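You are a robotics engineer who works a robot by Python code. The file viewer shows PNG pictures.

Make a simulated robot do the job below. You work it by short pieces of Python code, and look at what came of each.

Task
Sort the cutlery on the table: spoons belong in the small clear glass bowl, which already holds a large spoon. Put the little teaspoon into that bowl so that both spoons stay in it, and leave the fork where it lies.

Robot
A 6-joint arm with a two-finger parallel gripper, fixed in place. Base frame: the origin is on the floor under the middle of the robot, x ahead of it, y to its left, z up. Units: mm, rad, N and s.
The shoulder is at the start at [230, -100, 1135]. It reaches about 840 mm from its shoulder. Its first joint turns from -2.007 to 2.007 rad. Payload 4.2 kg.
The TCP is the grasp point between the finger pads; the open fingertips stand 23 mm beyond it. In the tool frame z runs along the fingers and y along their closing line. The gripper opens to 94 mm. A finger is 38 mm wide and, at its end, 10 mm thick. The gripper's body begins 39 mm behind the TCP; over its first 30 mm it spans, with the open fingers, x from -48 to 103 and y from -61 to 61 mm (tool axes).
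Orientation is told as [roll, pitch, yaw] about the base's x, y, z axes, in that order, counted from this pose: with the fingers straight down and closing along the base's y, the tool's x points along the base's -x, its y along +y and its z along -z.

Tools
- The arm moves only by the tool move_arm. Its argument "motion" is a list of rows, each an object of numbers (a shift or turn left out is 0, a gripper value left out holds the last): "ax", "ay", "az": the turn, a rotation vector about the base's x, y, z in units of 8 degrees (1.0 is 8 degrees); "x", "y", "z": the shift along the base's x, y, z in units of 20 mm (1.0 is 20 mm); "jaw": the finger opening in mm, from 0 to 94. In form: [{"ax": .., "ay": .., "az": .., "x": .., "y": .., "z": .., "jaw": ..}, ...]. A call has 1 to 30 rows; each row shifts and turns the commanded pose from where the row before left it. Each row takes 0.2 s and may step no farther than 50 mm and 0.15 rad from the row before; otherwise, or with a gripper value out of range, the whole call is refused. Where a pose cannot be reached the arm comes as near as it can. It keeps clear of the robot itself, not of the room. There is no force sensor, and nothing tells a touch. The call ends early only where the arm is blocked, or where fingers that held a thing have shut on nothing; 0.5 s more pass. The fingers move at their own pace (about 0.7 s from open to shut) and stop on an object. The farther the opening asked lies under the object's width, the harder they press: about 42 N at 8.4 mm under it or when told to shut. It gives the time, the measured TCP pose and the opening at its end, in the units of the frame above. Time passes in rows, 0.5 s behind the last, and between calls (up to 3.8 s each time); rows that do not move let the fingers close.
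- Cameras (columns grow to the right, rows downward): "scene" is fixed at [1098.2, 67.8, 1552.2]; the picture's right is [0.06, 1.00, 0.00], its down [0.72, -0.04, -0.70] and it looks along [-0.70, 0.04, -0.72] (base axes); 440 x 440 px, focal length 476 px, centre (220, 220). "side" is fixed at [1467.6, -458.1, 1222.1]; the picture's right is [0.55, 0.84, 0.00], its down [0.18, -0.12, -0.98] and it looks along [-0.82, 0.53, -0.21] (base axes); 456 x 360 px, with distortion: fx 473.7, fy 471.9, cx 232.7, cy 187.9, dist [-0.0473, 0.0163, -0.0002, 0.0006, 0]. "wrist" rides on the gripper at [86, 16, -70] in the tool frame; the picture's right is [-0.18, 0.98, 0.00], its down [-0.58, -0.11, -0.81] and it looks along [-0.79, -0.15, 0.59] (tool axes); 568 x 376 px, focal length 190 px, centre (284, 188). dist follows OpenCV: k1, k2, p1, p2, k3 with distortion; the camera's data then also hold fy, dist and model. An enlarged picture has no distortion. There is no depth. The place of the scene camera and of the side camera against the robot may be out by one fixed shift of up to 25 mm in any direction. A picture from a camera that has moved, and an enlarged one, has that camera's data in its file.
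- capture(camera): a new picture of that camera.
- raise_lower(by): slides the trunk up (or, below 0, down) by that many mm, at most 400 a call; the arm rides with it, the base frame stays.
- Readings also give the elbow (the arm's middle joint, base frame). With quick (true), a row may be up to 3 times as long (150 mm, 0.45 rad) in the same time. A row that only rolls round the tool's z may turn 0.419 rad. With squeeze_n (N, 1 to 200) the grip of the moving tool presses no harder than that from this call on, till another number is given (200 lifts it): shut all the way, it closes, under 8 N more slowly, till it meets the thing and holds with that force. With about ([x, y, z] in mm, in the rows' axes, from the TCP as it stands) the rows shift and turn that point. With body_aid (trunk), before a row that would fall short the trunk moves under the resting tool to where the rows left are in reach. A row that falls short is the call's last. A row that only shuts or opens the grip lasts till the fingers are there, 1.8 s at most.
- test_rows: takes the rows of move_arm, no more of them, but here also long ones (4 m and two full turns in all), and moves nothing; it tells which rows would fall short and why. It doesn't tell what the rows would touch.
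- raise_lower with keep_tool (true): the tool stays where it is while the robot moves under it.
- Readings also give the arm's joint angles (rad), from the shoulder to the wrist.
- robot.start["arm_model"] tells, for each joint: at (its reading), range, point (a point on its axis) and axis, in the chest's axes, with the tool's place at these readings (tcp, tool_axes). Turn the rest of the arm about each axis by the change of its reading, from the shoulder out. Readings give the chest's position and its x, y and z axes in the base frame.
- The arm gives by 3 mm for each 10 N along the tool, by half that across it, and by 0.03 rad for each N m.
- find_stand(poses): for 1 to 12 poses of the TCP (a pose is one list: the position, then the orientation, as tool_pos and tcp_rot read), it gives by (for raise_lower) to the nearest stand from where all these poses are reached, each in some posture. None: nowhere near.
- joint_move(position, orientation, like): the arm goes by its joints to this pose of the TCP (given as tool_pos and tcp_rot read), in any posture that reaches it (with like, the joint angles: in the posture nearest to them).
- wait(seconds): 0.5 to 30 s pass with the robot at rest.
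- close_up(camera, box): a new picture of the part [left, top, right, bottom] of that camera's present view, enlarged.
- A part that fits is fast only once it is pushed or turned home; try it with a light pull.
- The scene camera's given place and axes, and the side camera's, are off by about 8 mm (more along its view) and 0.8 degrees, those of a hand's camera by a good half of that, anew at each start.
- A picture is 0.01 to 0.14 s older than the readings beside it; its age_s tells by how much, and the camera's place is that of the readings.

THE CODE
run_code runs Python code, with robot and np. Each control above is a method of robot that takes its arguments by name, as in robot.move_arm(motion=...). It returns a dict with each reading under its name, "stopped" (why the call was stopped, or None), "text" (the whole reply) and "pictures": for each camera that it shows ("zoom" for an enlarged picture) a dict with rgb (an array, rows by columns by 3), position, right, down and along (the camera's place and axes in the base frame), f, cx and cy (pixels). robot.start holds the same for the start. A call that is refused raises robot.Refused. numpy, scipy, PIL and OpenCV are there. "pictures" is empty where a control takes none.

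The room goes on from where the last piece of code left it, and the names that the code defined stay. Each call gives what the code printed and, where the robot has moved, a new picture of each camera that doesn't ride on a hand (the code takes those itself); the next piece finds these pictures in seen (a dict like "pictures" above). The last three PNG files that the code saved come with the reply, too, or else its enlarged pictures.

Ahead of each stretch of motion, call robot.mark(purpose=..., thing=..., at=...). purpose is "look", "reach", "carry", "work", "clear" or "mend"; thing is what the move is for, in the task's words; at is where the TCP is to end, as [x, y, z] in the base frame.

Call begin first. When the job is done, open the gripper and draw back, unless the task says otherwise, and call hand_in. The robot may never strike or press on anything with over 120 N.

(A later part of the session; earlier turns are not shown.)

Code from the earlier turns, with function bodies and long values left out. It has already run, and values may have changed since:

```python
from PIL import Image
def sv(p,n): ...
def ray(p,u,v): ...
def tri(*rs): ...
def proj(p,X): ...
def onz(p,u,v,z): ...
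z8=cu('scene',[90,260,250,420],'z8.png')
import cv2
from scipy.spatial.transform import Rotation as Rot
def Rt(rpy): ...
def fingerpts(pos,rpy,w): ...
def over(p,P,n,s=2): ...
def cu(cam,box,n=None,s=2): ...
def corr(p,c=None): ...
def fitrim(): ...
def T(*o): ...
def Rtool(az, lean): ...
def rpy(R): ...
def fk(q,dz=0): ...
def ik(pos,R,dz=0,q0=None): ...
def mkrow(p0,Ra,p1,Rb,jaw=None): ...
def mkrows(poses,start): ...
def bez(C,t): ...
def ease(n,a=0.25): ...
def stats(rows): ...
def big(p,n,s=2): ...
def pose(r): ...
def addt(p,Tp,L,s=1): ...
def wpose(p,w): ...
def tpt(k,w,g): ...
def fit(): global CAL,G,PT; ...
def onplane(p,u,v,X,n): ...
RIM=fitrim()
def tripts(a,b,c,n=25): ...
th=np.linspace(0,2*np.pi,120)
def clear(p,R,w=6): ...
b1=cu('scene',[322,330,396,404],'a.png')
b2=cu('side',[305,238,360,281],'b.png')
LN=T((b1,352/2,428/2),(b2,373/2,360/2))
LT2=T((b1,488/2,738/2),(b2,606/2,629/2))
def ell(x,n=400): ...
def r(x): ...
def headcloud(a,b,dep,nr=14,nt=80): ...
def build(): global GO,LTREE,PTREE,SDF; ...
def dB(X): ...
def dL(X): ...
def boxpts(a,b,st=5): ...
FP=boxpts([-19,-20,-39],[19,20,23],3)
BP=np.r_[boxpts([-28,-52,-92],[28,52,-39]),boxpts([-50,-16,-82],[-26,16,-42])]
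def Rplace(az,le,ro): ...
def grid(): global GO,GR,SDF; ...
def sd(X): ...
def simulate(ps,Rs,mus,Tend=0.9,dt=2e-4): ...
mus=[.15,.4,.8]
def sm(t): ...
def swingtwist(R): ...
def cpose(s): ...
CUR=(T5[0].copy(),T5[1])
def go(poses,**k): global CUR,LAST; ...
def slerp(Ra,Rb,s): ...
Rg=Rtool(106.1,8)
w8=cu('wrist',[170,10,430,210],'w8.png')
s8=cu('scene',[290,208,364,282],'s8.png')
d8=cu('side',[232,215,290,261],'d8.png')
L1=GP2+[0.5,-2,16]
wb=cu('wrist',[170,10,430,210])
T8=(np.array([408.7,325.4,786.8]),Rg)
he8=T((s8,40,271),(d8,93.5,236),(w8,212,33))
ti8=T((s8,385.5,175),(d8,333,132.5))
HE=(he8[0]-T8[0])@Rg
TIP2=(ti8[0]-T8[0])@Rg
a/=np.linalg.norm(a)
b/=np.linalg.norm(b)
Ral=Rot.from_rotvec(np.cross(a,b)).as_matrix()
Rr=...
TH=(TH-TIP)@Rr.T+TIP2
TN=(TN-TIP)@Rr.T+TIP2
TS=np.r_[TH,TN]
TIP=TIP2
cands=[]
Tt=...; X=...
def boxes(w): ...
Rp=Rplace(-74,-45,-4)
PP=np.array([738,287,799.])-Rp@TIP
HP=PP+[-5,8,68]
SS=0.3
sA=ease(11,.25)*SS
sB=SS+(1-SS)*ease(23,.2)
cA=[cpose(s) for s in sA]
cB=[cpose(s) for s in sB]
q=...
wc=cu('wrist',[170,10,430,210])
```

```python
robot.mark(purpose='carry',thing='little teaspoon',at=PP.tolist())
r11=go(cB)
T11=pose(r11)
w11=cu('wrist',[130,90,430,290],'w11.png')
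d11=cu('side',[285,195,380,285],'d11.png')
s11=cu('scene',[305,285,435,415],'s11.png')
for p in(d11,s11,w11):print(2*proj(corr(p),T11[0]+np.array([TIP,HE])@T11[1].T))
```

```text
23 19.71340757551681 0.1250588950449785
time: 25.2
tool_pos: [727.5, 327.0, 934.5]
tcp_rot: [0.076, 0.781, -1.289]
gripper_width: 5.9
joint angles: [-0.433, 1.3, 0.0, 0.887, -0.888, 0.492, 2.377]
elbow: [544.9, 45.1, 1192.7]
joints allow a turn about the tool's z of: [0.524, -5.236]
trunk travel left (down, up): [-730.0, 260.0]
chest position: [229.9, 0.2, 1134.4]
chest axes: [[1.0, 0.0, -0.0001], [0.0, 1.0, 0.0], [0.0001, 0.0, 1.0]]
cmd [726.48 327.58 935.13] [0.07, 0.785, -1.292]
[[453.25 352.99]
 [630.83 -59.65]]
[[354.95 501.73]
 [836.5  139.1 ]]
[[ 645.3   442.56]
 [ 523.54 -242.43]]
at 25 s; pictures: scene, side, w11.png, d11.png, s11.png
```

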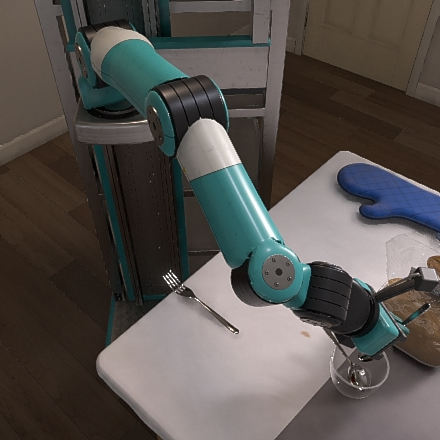

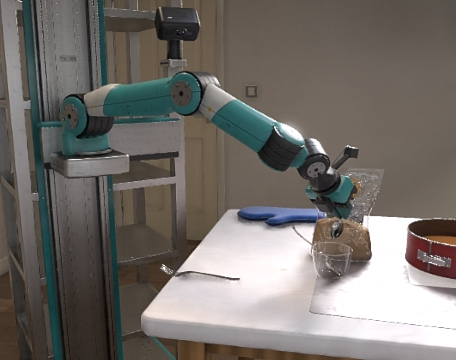

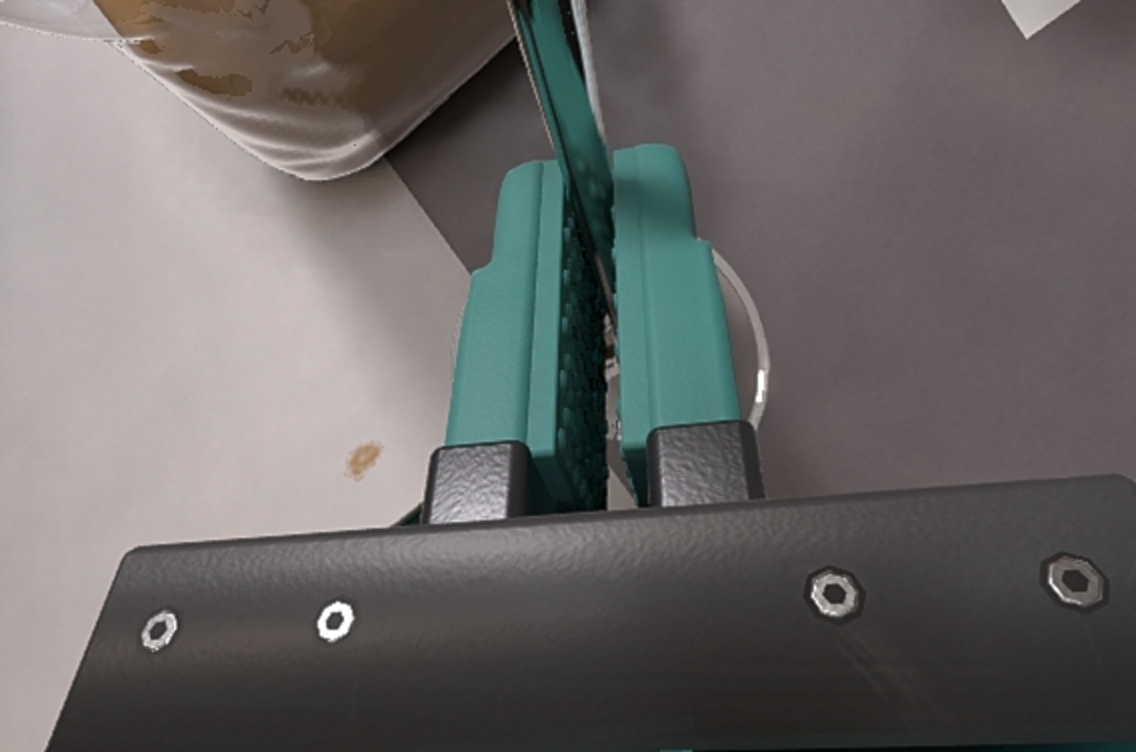

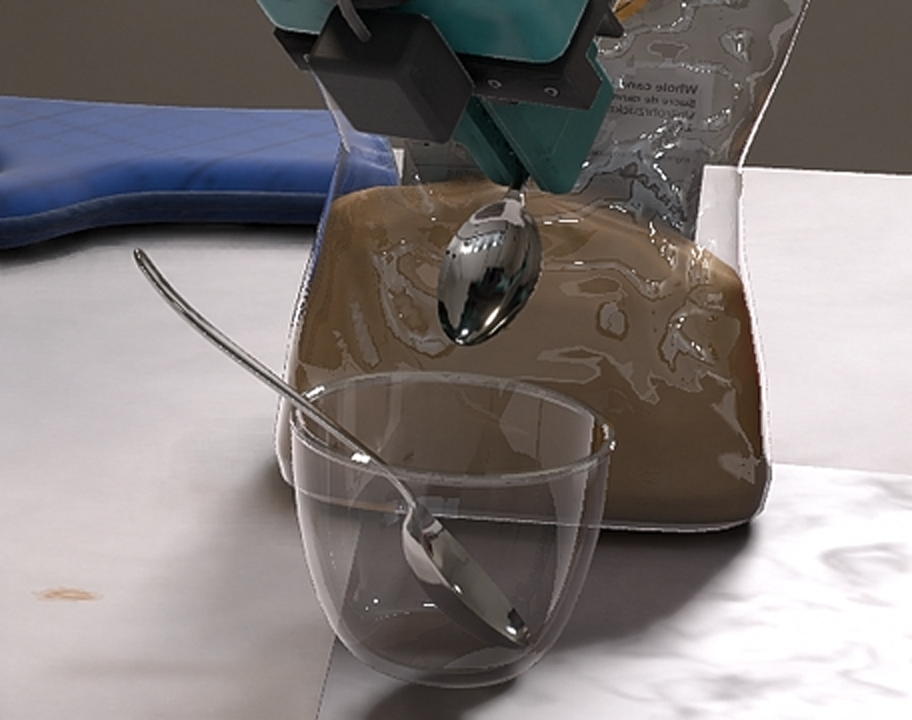

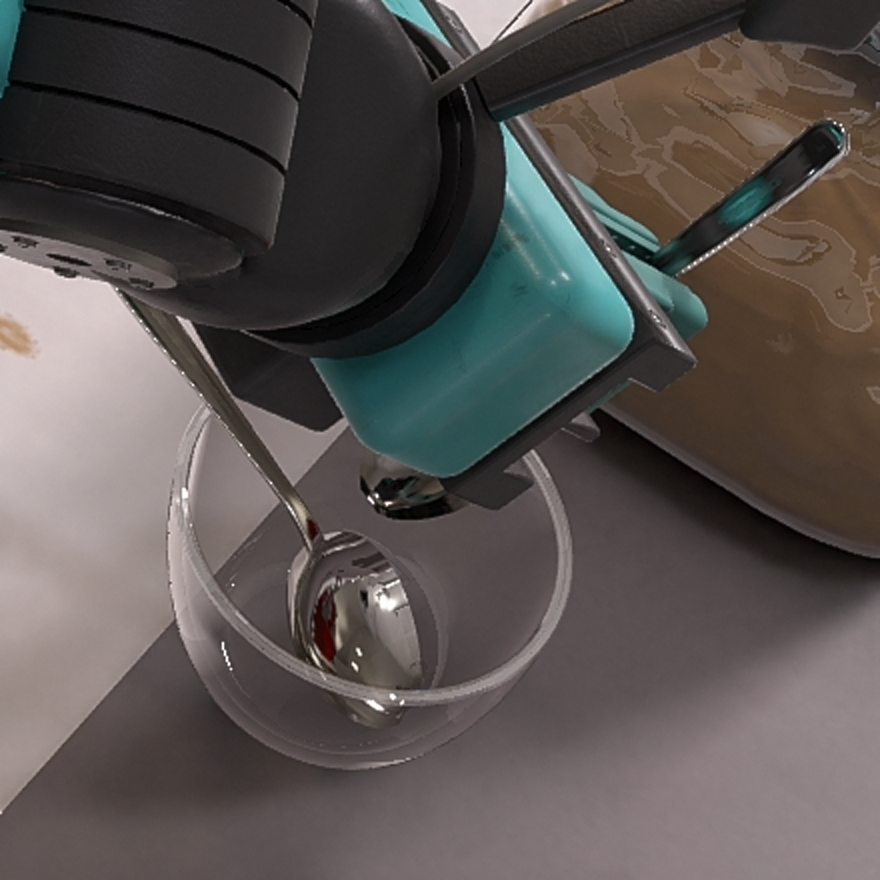

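```python
tp=T((s11,366/2,503/2),(d11,463/2,344/2));print(tp,T11[0]+T11[1]@TIP,CUR[0]+Rp@TIP)
print('screws side',2*proj(corr(d11),T11[0]+np.array([tpt(('s',-1,k),6,G) for k in(1,2)])@T11[1].T),'seen (496,84),(551,91)')
print('screws scene',2*proj(corr(s11),T11[0]+np.array([tpt(('s',1,k),6,G) for k in(1,2)])@T11[1].T),'seen (607,247),(657,318)')
print('stain',2*proj(corr(w11),PT['stain']),'seen 364,459')
RO_=np.c_[RIM[0]+RIM[3]*np.cos(th),RIM[1]+RIM[3]*np.sin(th),np.full_like(th,RIM[2])]
over(corr(w11),RO_[::3],'a.png')
dlt=tp[0]-(CUR[0]+Rp@TIP);print(dlt)
over(corr(d11),np.r_[CUR[0]+dlt+TS@Rp.T,PP+TS@Rp.T],'b.png');over(corr(s11),np.r_[CUR[0]+dlt+TS@Rp.T,PP+TS@Rp.T],'c.png')
```

```text
(array([736.49, 295.63, 869.59]), [0.1, 0.1]) [734.33 294.21 866.51] [733. 295. 867.]
screws side [[498.71  94.86]
 [555.   103.23]] seen (496,84),(551,91)
screws scene [[606.22 261.61]
 [654.2  332.26]] seen (607,247),(657,318)
stain [363.59 463.52] seen 364,459
[3.49 0.63 2.59]
at 25 s; pictures: a.png, b.png, c.png
```

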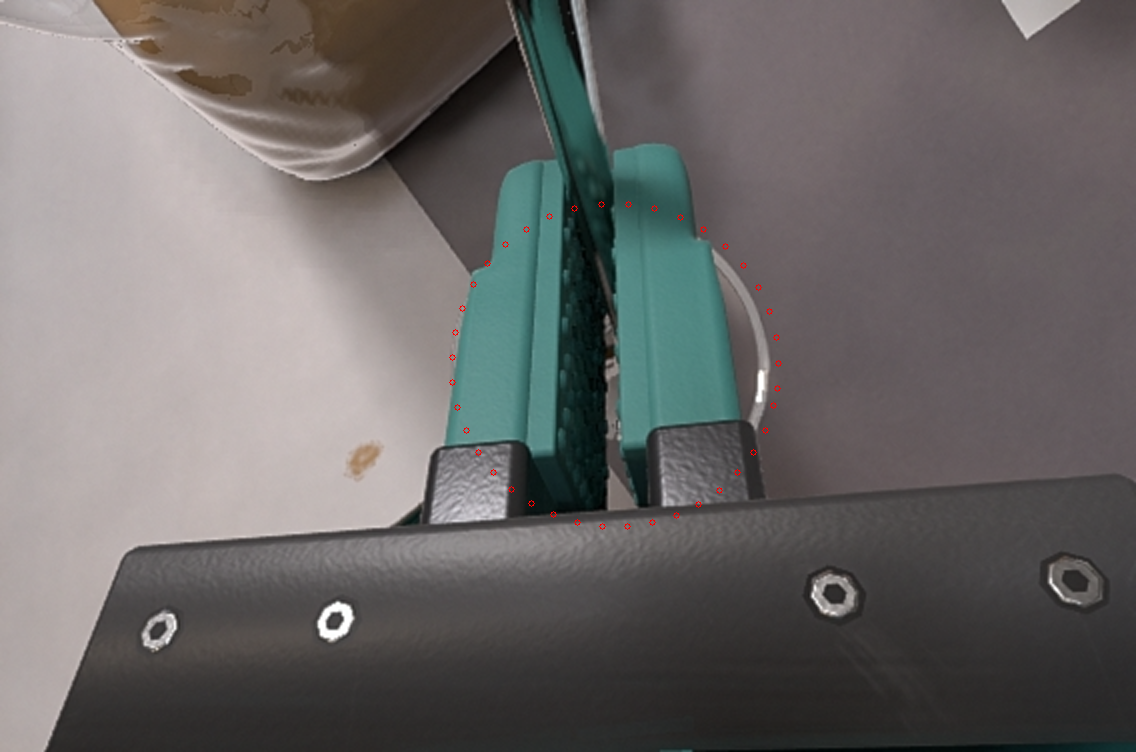

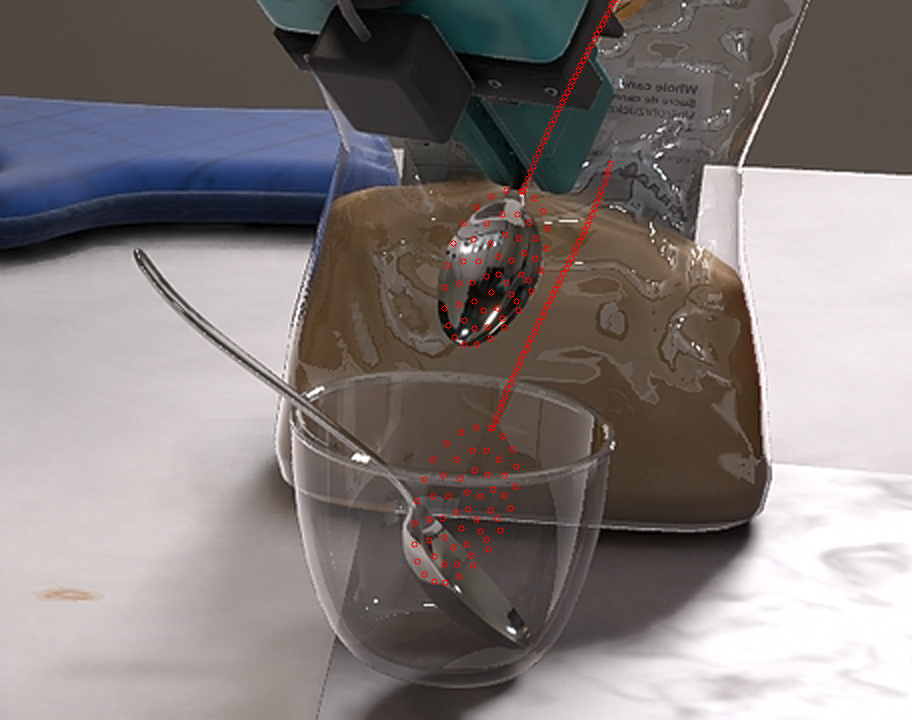

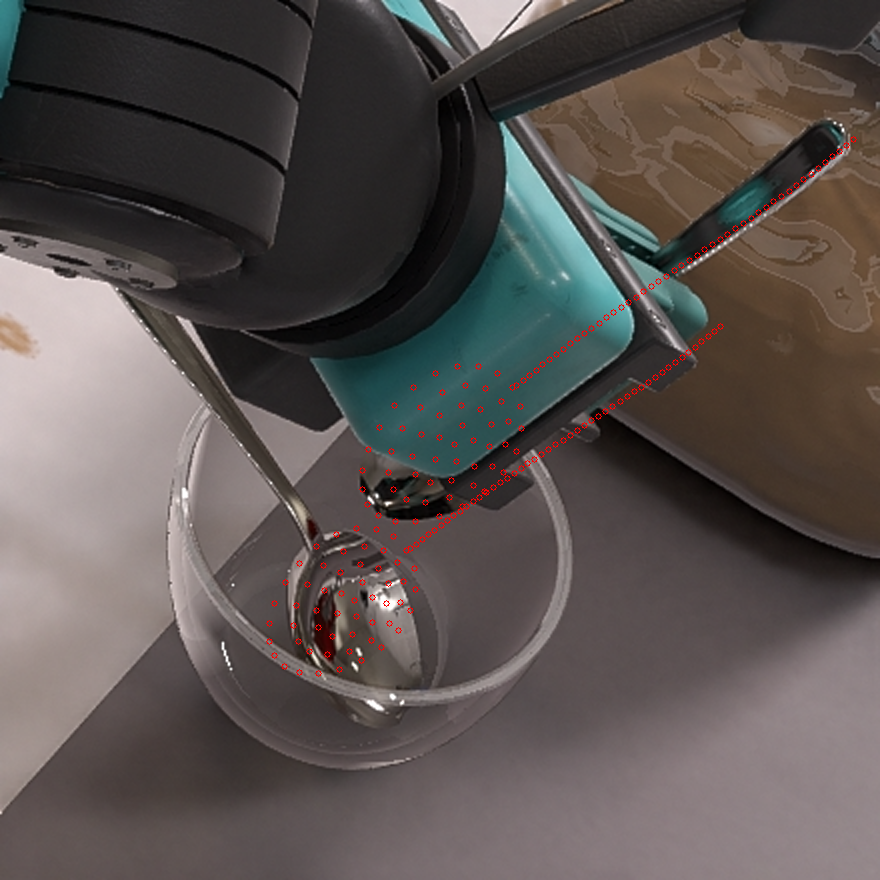

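```python
PF=PP-[1.2,0,2.5]
p0=CUR[0].copy()
robot.mark(purpose='carry',thing='little teaspoon',at=PF.tolist())
r12=go([(p0+(PF-p0)*s,Rp) for s in(.08,.26,.47,.66,.81,.91,.97,1)])
T12=pose(r12)
w12=cu('wrist',[130,20,430,290],'w12.png')
d12=cu('side',[285,205,380,285],'d12.png')
s12=cu('scene',[305,300,425,420],'s12.png')
```

```text
8 14.921368201341274 1.9712253311759932e-16
time: 27.1
tool_pos: [730.5, 318.7, 863.8]
tcp_rot: [0.076, 0.781, -1.287]
gripper_width: 5.9
joint angles: [-0.417, 1.475, 0.0, 0.75, -0.883, 0.478, 2.337]
elbow: [554.9, 41.9, 1133.4]
joints allow a turn about the tool's z of: [0.524, -5.236]
trunk travel left (down, up): [-730.0, 260.0]
chest position: [229.9, 0.2, 1134.4]
chest axes: [[1.0, 0.0, -0.0001], [0.0, 1.0, 0.0], [0.0001, 0.0, 1.0]]
cmd [730.28 319.58 864.63] [0.07, 0.785, -1.292]
at 27 s; pictures: scene, side, w12.png, d12.png, s12.png
```

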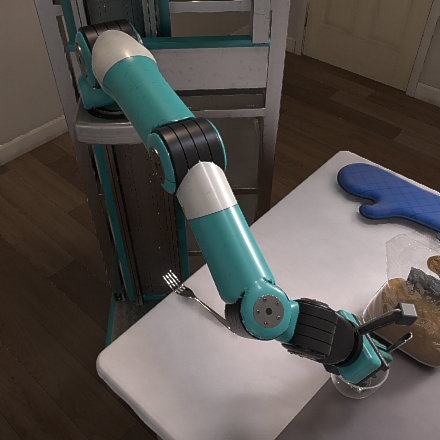

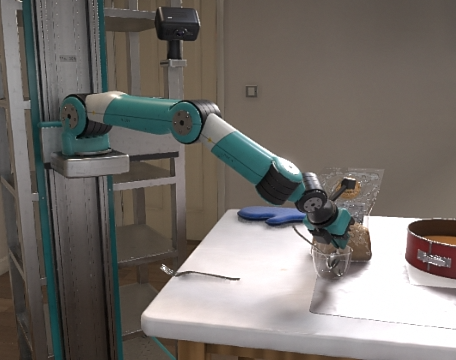

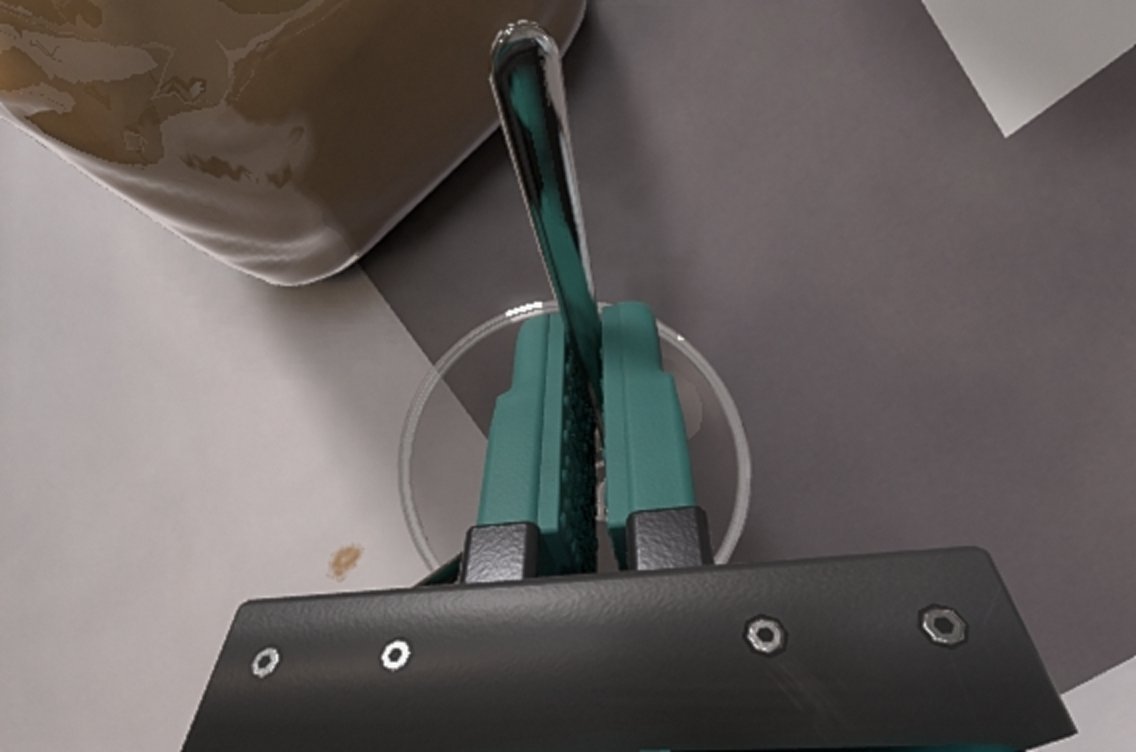

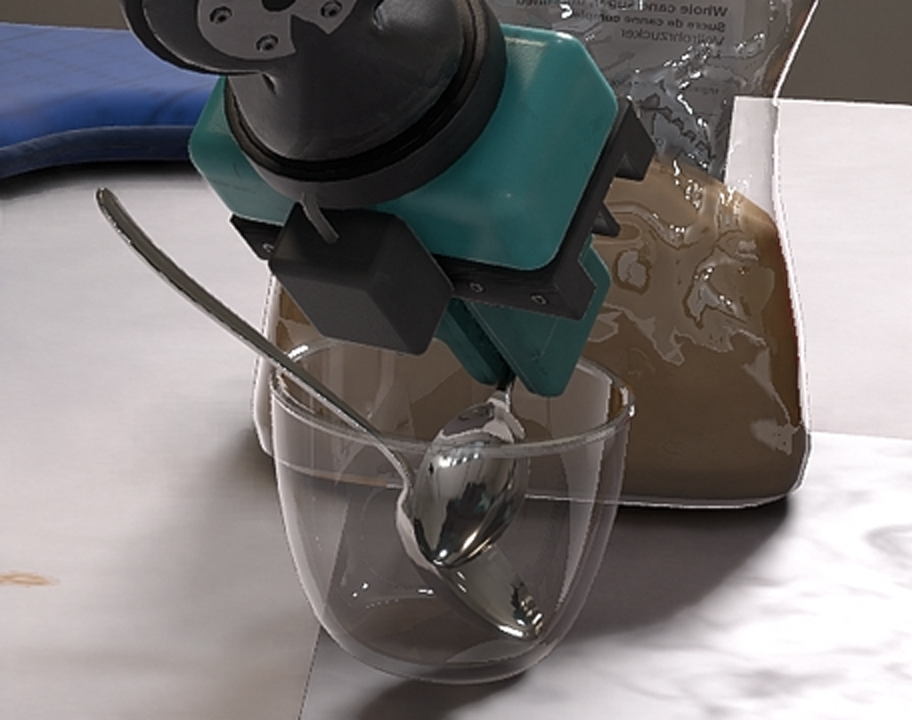

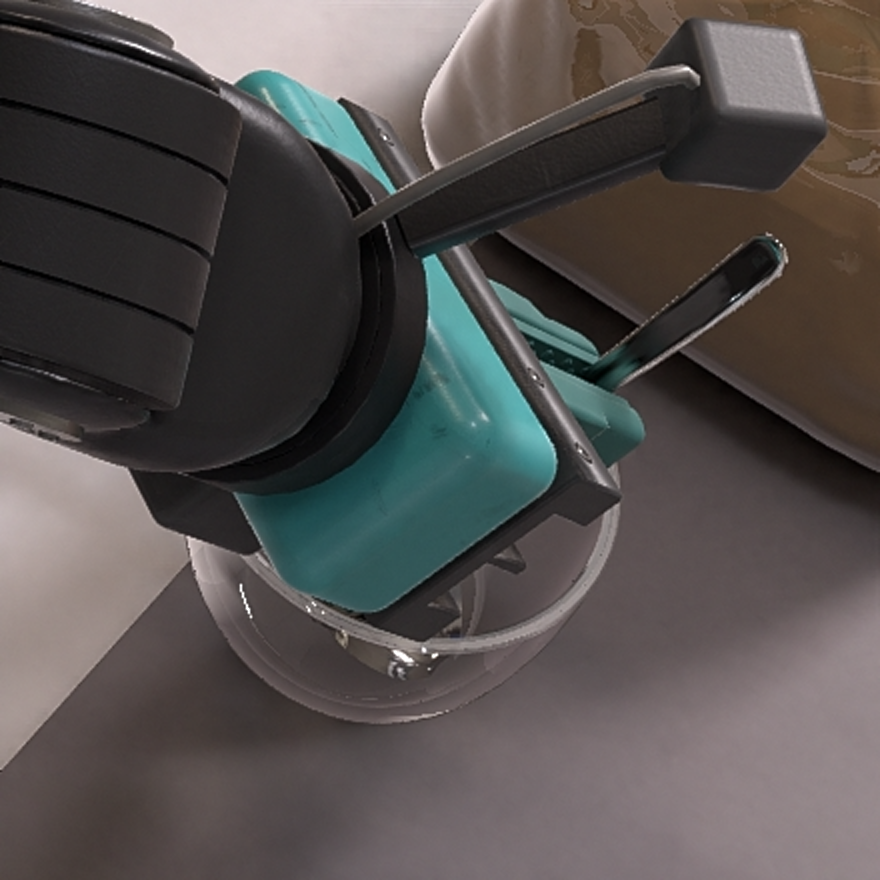

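```python
print(2*proj(corr(d12),np.array([PT['Lend'],LN[0],LT2[0]])))
robot.mark(purpose='clear',thing='little teaspoon',at=PF.tolist())
r13=go([(PF,Rp,19),(PF,Rp,19)])
w13=cu('wrist',[130,20,430,290],'w13.png')
d13=cu('side',[285,205,380,285],'d13.png')
s13=cu('scene',[305,300,425,420],'s13.png')
```

```text
[[ 98.68 193.06]
 [410.41 489.03]
 [537.32 634.75]]
2 0.0 0.0
time: 27.9
tool_pos: [730.6, 318.7, 863.7]
tcp_rot: [0.076, 0.781, -1.287]
gripper_width: 18.9
joint angles: [-0.417, 1.477, 0.0, 0.749, -0.883, 0.478, 2.339]
elbow: [554.9, 41.9, 1133.4]
joints allow a turn about the tool's z of: [0.524, -5.236]
trunk travel left (down, up): [-730.0, 260.0]
chest position: [229.9, 0.2, 1134.4]
chest axes: [[1.0, 0.0, -0.0001], [0.0, 1.0, 0.0], [0.0001, 0.0, 1.0]]
cmd [730.28 319.58 864.63] [0.07, 0.785, -1.292]
at 28 s; pictures: scene, side, w13.png, d13.png, s13.png
```

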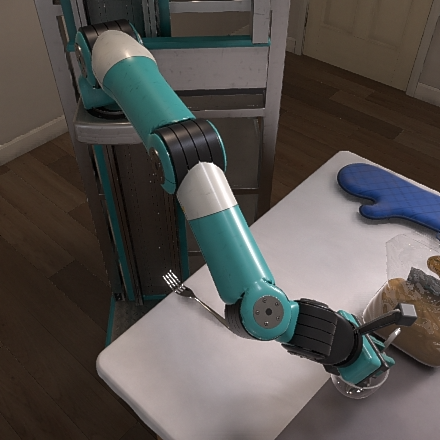

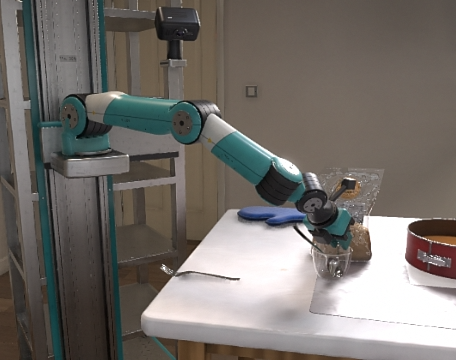

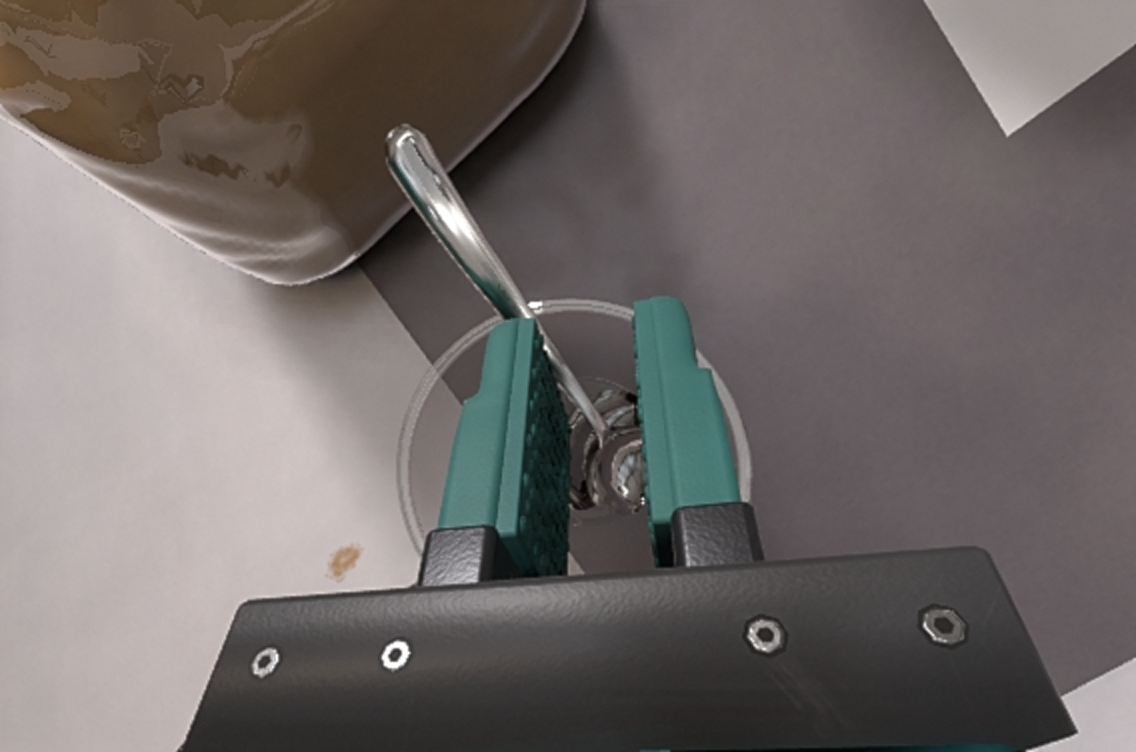

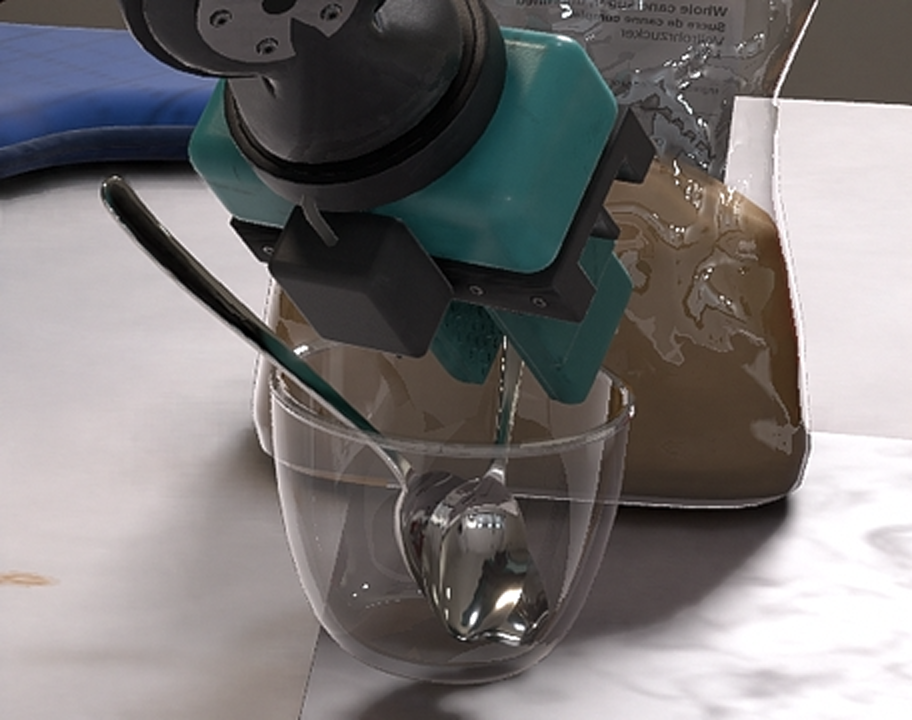

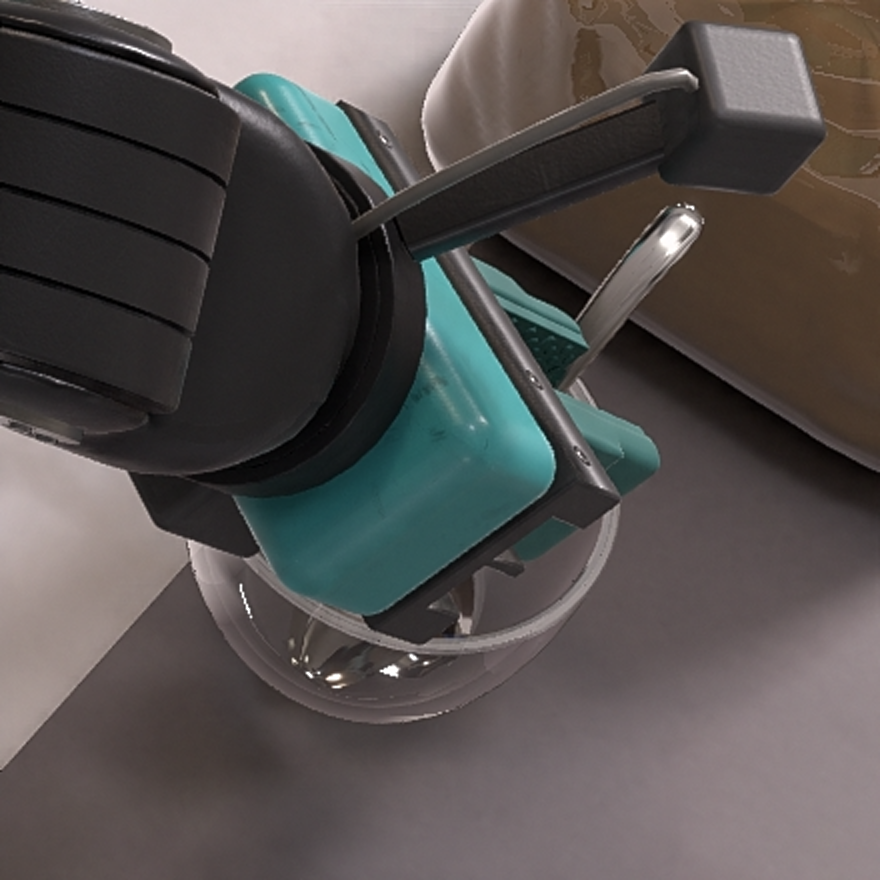

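```python
E=np.array([665,205,1030.])
Ce=[PF,PF+[0,-18,70],[710,265,1005],E]
ss=ease(12,.3)
poses=[(bez(Ce,s),Rp,19 if s<.45 else 94) for s in ss]
for p,R,j in poses: print(p.round(),j,clear(p,R,j)['LS'],dL(p+BP@R.T).min().round(),ik(p,R,0,[-.5,1.3,1,-.8,.5,2.4]))
tr=robot.test_rows(motion=mkrows(poses,CUR))['text'];print(tr)
if tr.startswith('every'):
    robot.mark(purpose='clear',thing='little teaspoon',at=E.tolist())
    r14=go(poses)
    d14=cu('side',[285,205,380,285],'d14.png')
    s14=cu('scene',[305,300,425,420],'s14.png')
```

```text
[730. 319. 868.] 19 ('head', 4) 17.0 (array([-0.42,  1.46,  0.76, -0.89,  0.48,  2.34]), np.float64(2.961418597037919e-13))
[730. 316. 878.] 19 ('head', 9) 24.0 (array([-0.41,  1.43,  0.81, -0.89,  0.47,  2.33]), np.float64(7.663625152746346e-12))
[729. 310. 896.] 19 ('head', 17) 34.0 (array([-0.4 ,  1.37,  0.88, -0.89,  0.47,  2.31]), np.float64(6.060917641789537e-13))
[726. 301. 919.] 19 ('head', 28) 48.0 (array([-0.39,  1.29,  0.98, -0.88,  0.46,  2.29]), np.float64(3.9372158175514135e-13))
[721. 291. 942.] 19 ('head', 38) 66.0 (array([-0.38,  1.2 ,  1.09, -0.88,  0.45,  2.27]), np.float64(3.7885946408495187e-13))
[715. 278. 964.] 94 ('head', 46) 87.0 (array([-0.36,  1.12,  1.19, -0.89,  0.45,  2.24]), np.float64(1.457642370245906e-13))
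[706. 264. 984.] 94 ('head', 52) 109.0 (array([-0.34,  1.05,  1.29, -0.89,  0.45,  2.21]), np.float64(2.1807587043131387e-13))
[ 695.  248. 1002.] 94 ('head', 61) 129.0 (array([-0.32,  0.97,  1.39, -0.89,  0.44,  2.18]), np.float64(2.2410868911736165e-13))
[ 683.  230. 1016.] 94 ('head', 76) 147.0 (array([-0.3 ,  0.9 ,  1.49, -0.89,  0.43,  2.14]), np.float64(1.6814869786151244e-12))
[ 674.  217. 1024.] 94 ('head', 89) 160.0 (array([-0.28,  0.85,  1.57, -0.89,  0.43,  2.11]), np.float64(4.61688358032755e-13))
[ 667.  208. 1029.] 94 ('head', 97) 168.0 (array([-0.26,  0.82,  1.61, -0.89,  0.42,  2.08]), np.float64(6.857311382724932e-13))
[ 665.  205. 1030.] 94 ('head', 100) 170.0 (array([-0.26,  0.82,  1.63, -0.89,  0.42,  2.08]), np.float64(8.404686644491396e-13))
every row is in reach
12 26.092295836984015 0.0
time: 30.6
tool_pos: [665.2, 205.3, 1031.5]
tcp_rot: [0.077, 0.786, -1.289]
gripper_width: 94.1
joint angles: [-0.258, 0.813, 0.0, 1.637, -0.881, 0.414, 2.072]
elbow: [500.2, -30.5, 1349.0]
joints allow a turn about the tool's z of: [0.873, -5.061]
trunk travel left (down, up): [-730.0, 260.0]
chest position: [229.8, 0.2, 1134.4]
chest axes: [[1.0, 0.0, 0.0], [0.0, 1.0, 0.0], [0.0, 0.0, 1.0]]
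cmd [ 665.  205. 1030.] [0.07, 0.785, -1.292]
at 31 s; pictures: scene, side, d14.png, s14.png
```

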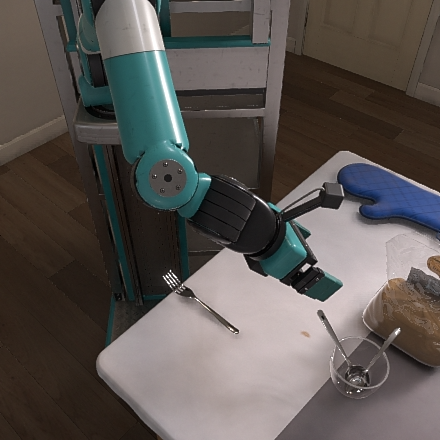

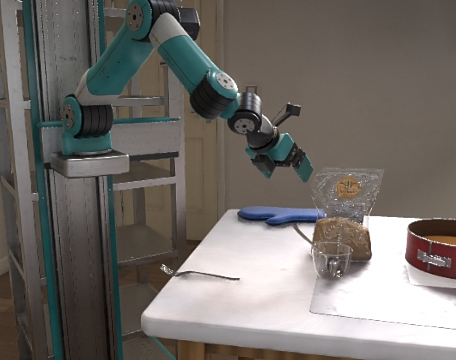

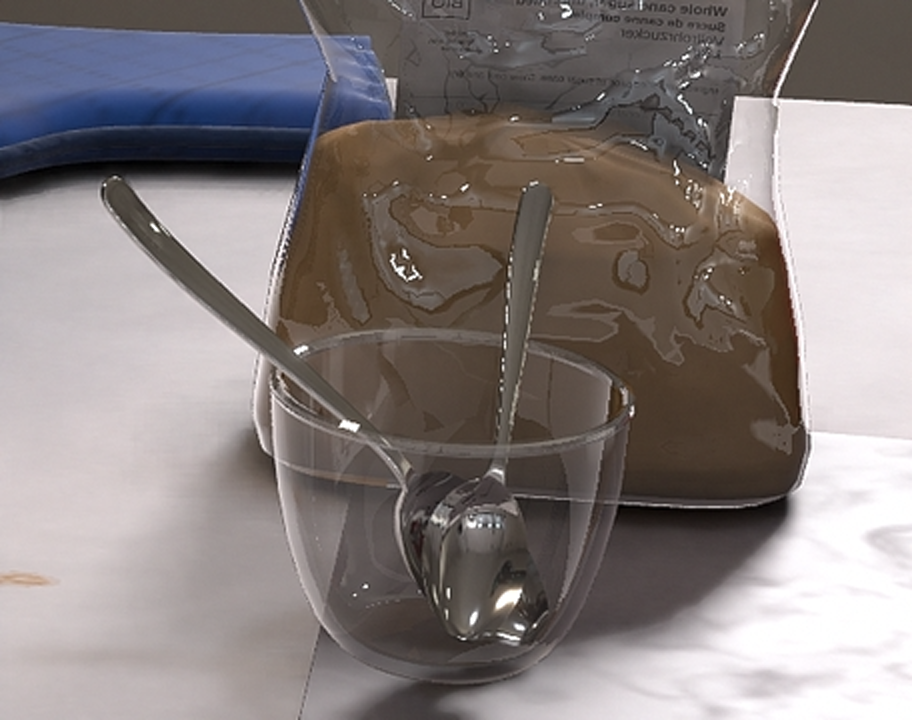

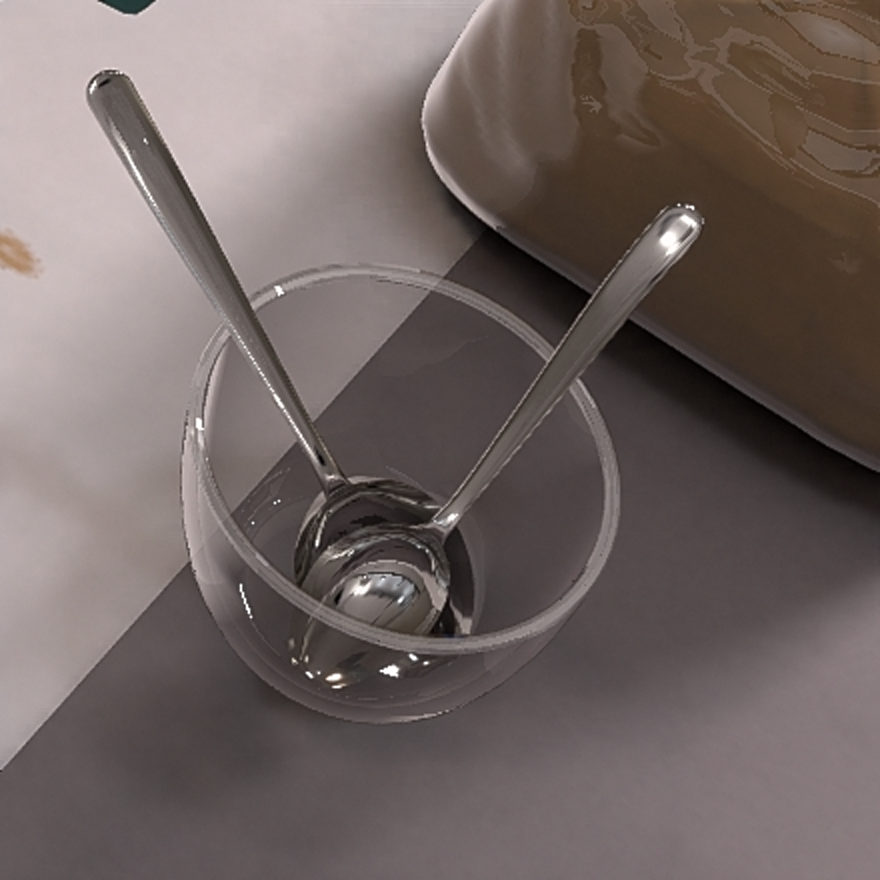

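```python
b3=cu('scene',[322,330,396,404]);b4=cu('side',[305,238,360,281])
def pair(a,b,n,s=1.8,g=.75):
    im=np.hstack([a['rgb'],b['rgb']]);im=(255*(im/255.)**g).astype(np.uint8)
    Image.fromarray(cv2.resize(im,None,fx=s,fy=s,interpolation=cv2.INTER_CUBIC)).save(n)
pair(b1,b3,'a.png');pair(b2,b4,'b.png')
pair(z8,cu('scene',[90,260,250,420]),'c.png',1,1)
print('Lend',T((s14,52,36),(d14,55,88.5)),PT['Lend'])
print('tea tip',T((s14,151,340),(d14,233,319)),'end',T((s14,346,104),(d14,269,91)))
```

```text
Lend (array([654.73, 246.34, 888.66]), [0.2, 0.2]) [654.77 242.35 884.97]
tea tip (array([749.77, 289.04, 782.45]), [0.3, 0.3]) end (array([687.63, 373.6 , 874.7 ]), [0.5, 0.5])
at 31 s; pictures: a.png, b.png, c.png
```

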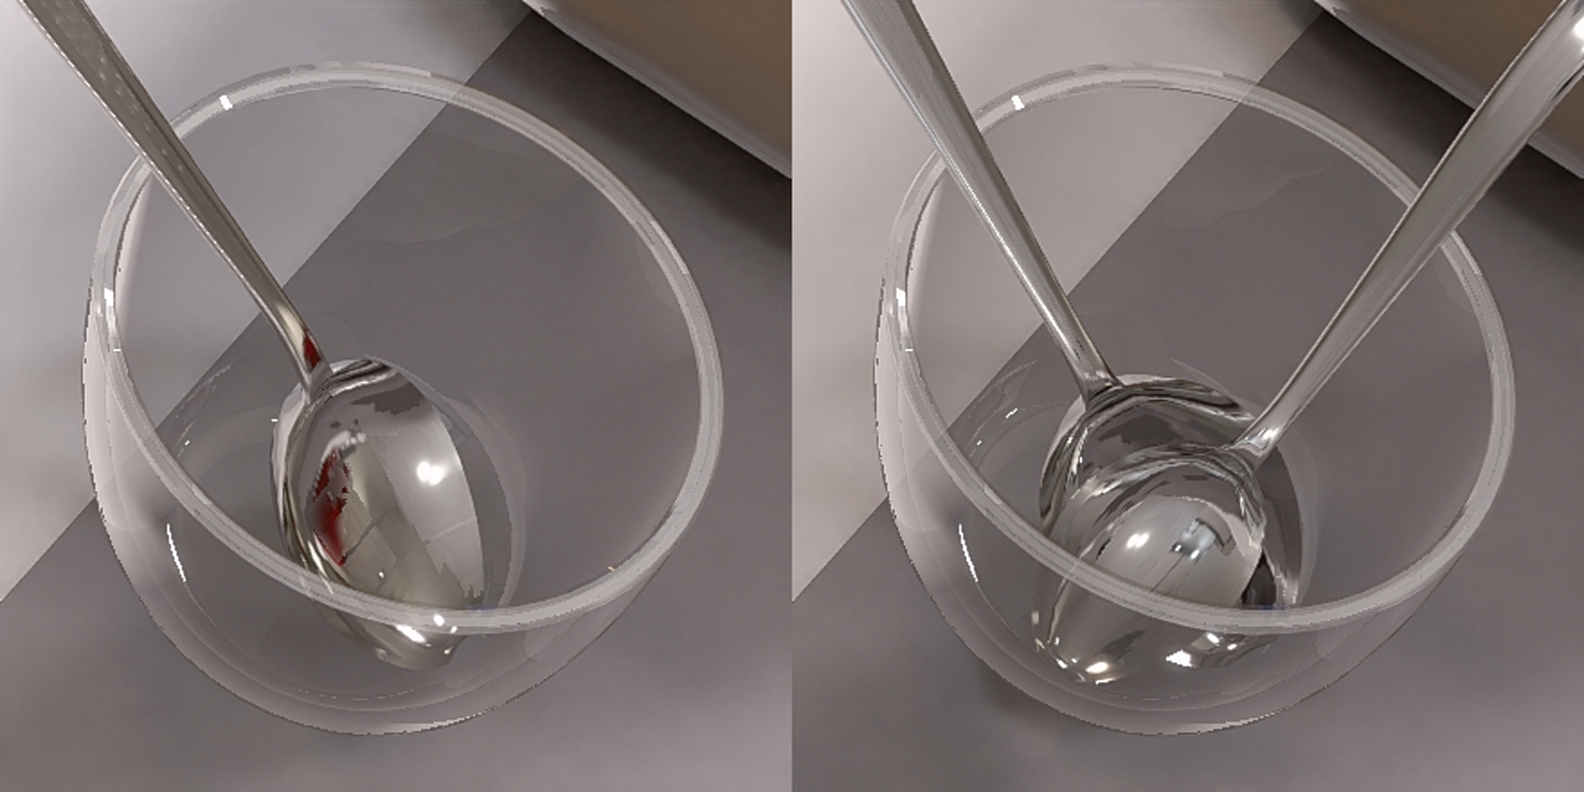

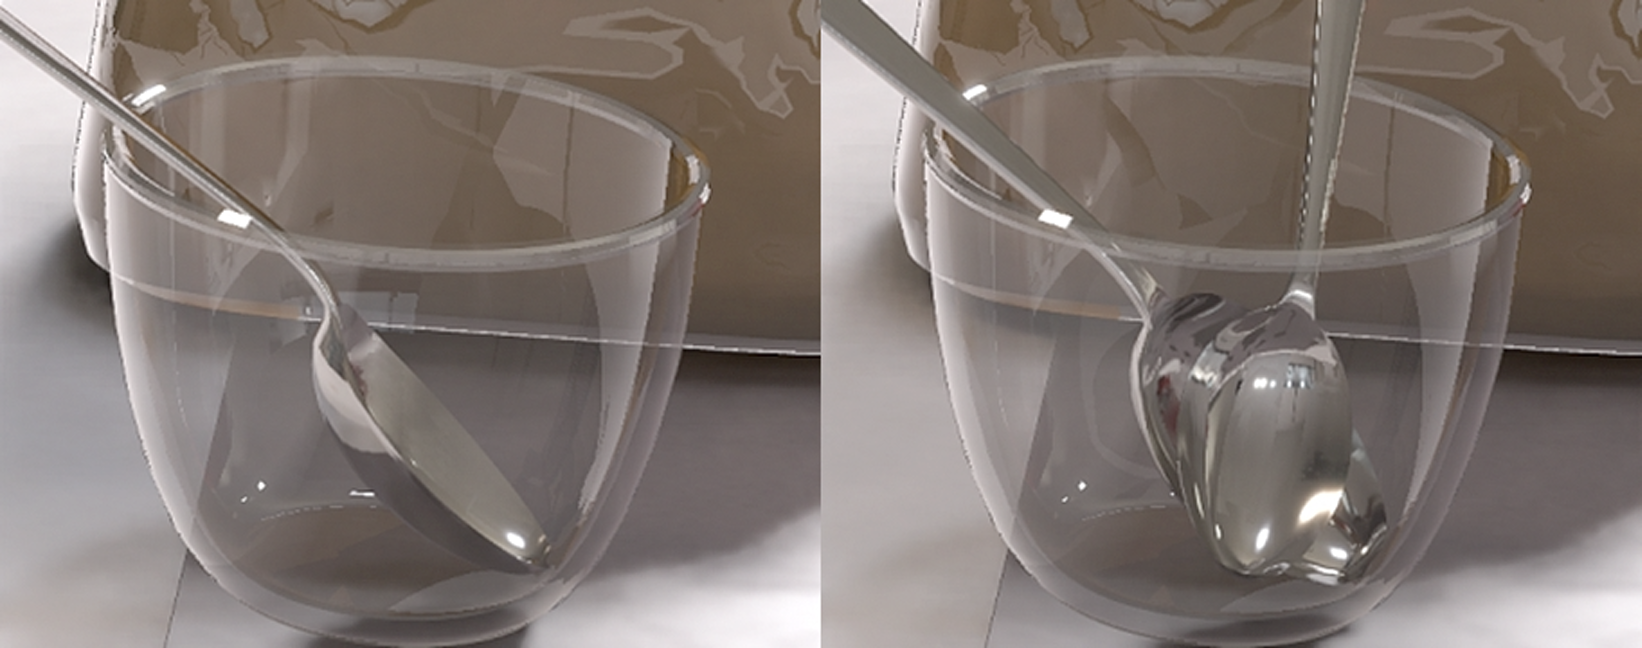

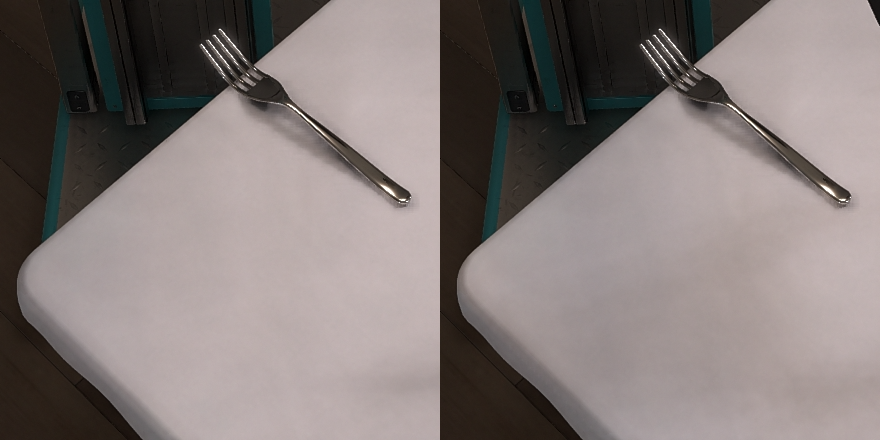

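```python
wf=robot.capture(camera='wrist')['pictures']['wrist'];wf['cam']='wrist'
c=proj(corr(wf),np.array([705,290,820.]));print(c)
w15=cu('wrist',[int(c[0]-75),int(c[1]-50),int(c[0]+75),int(c[1]+50)],'w15.png')
def bg(p,n,s=2,g=.7): Image.fromarray(cv2.resize((255*(p['rgb']/255.)**g).astype(np.uint8),None,fx=s,fy=s,interpolation=cv2.INTER_CUBIC)).save(n)
bg(b3,'a.png');bg(b4,'b.png')
```

```text
[326.2  114.78]
at 31 s; pictures: w15.png, a.png, b.png
```

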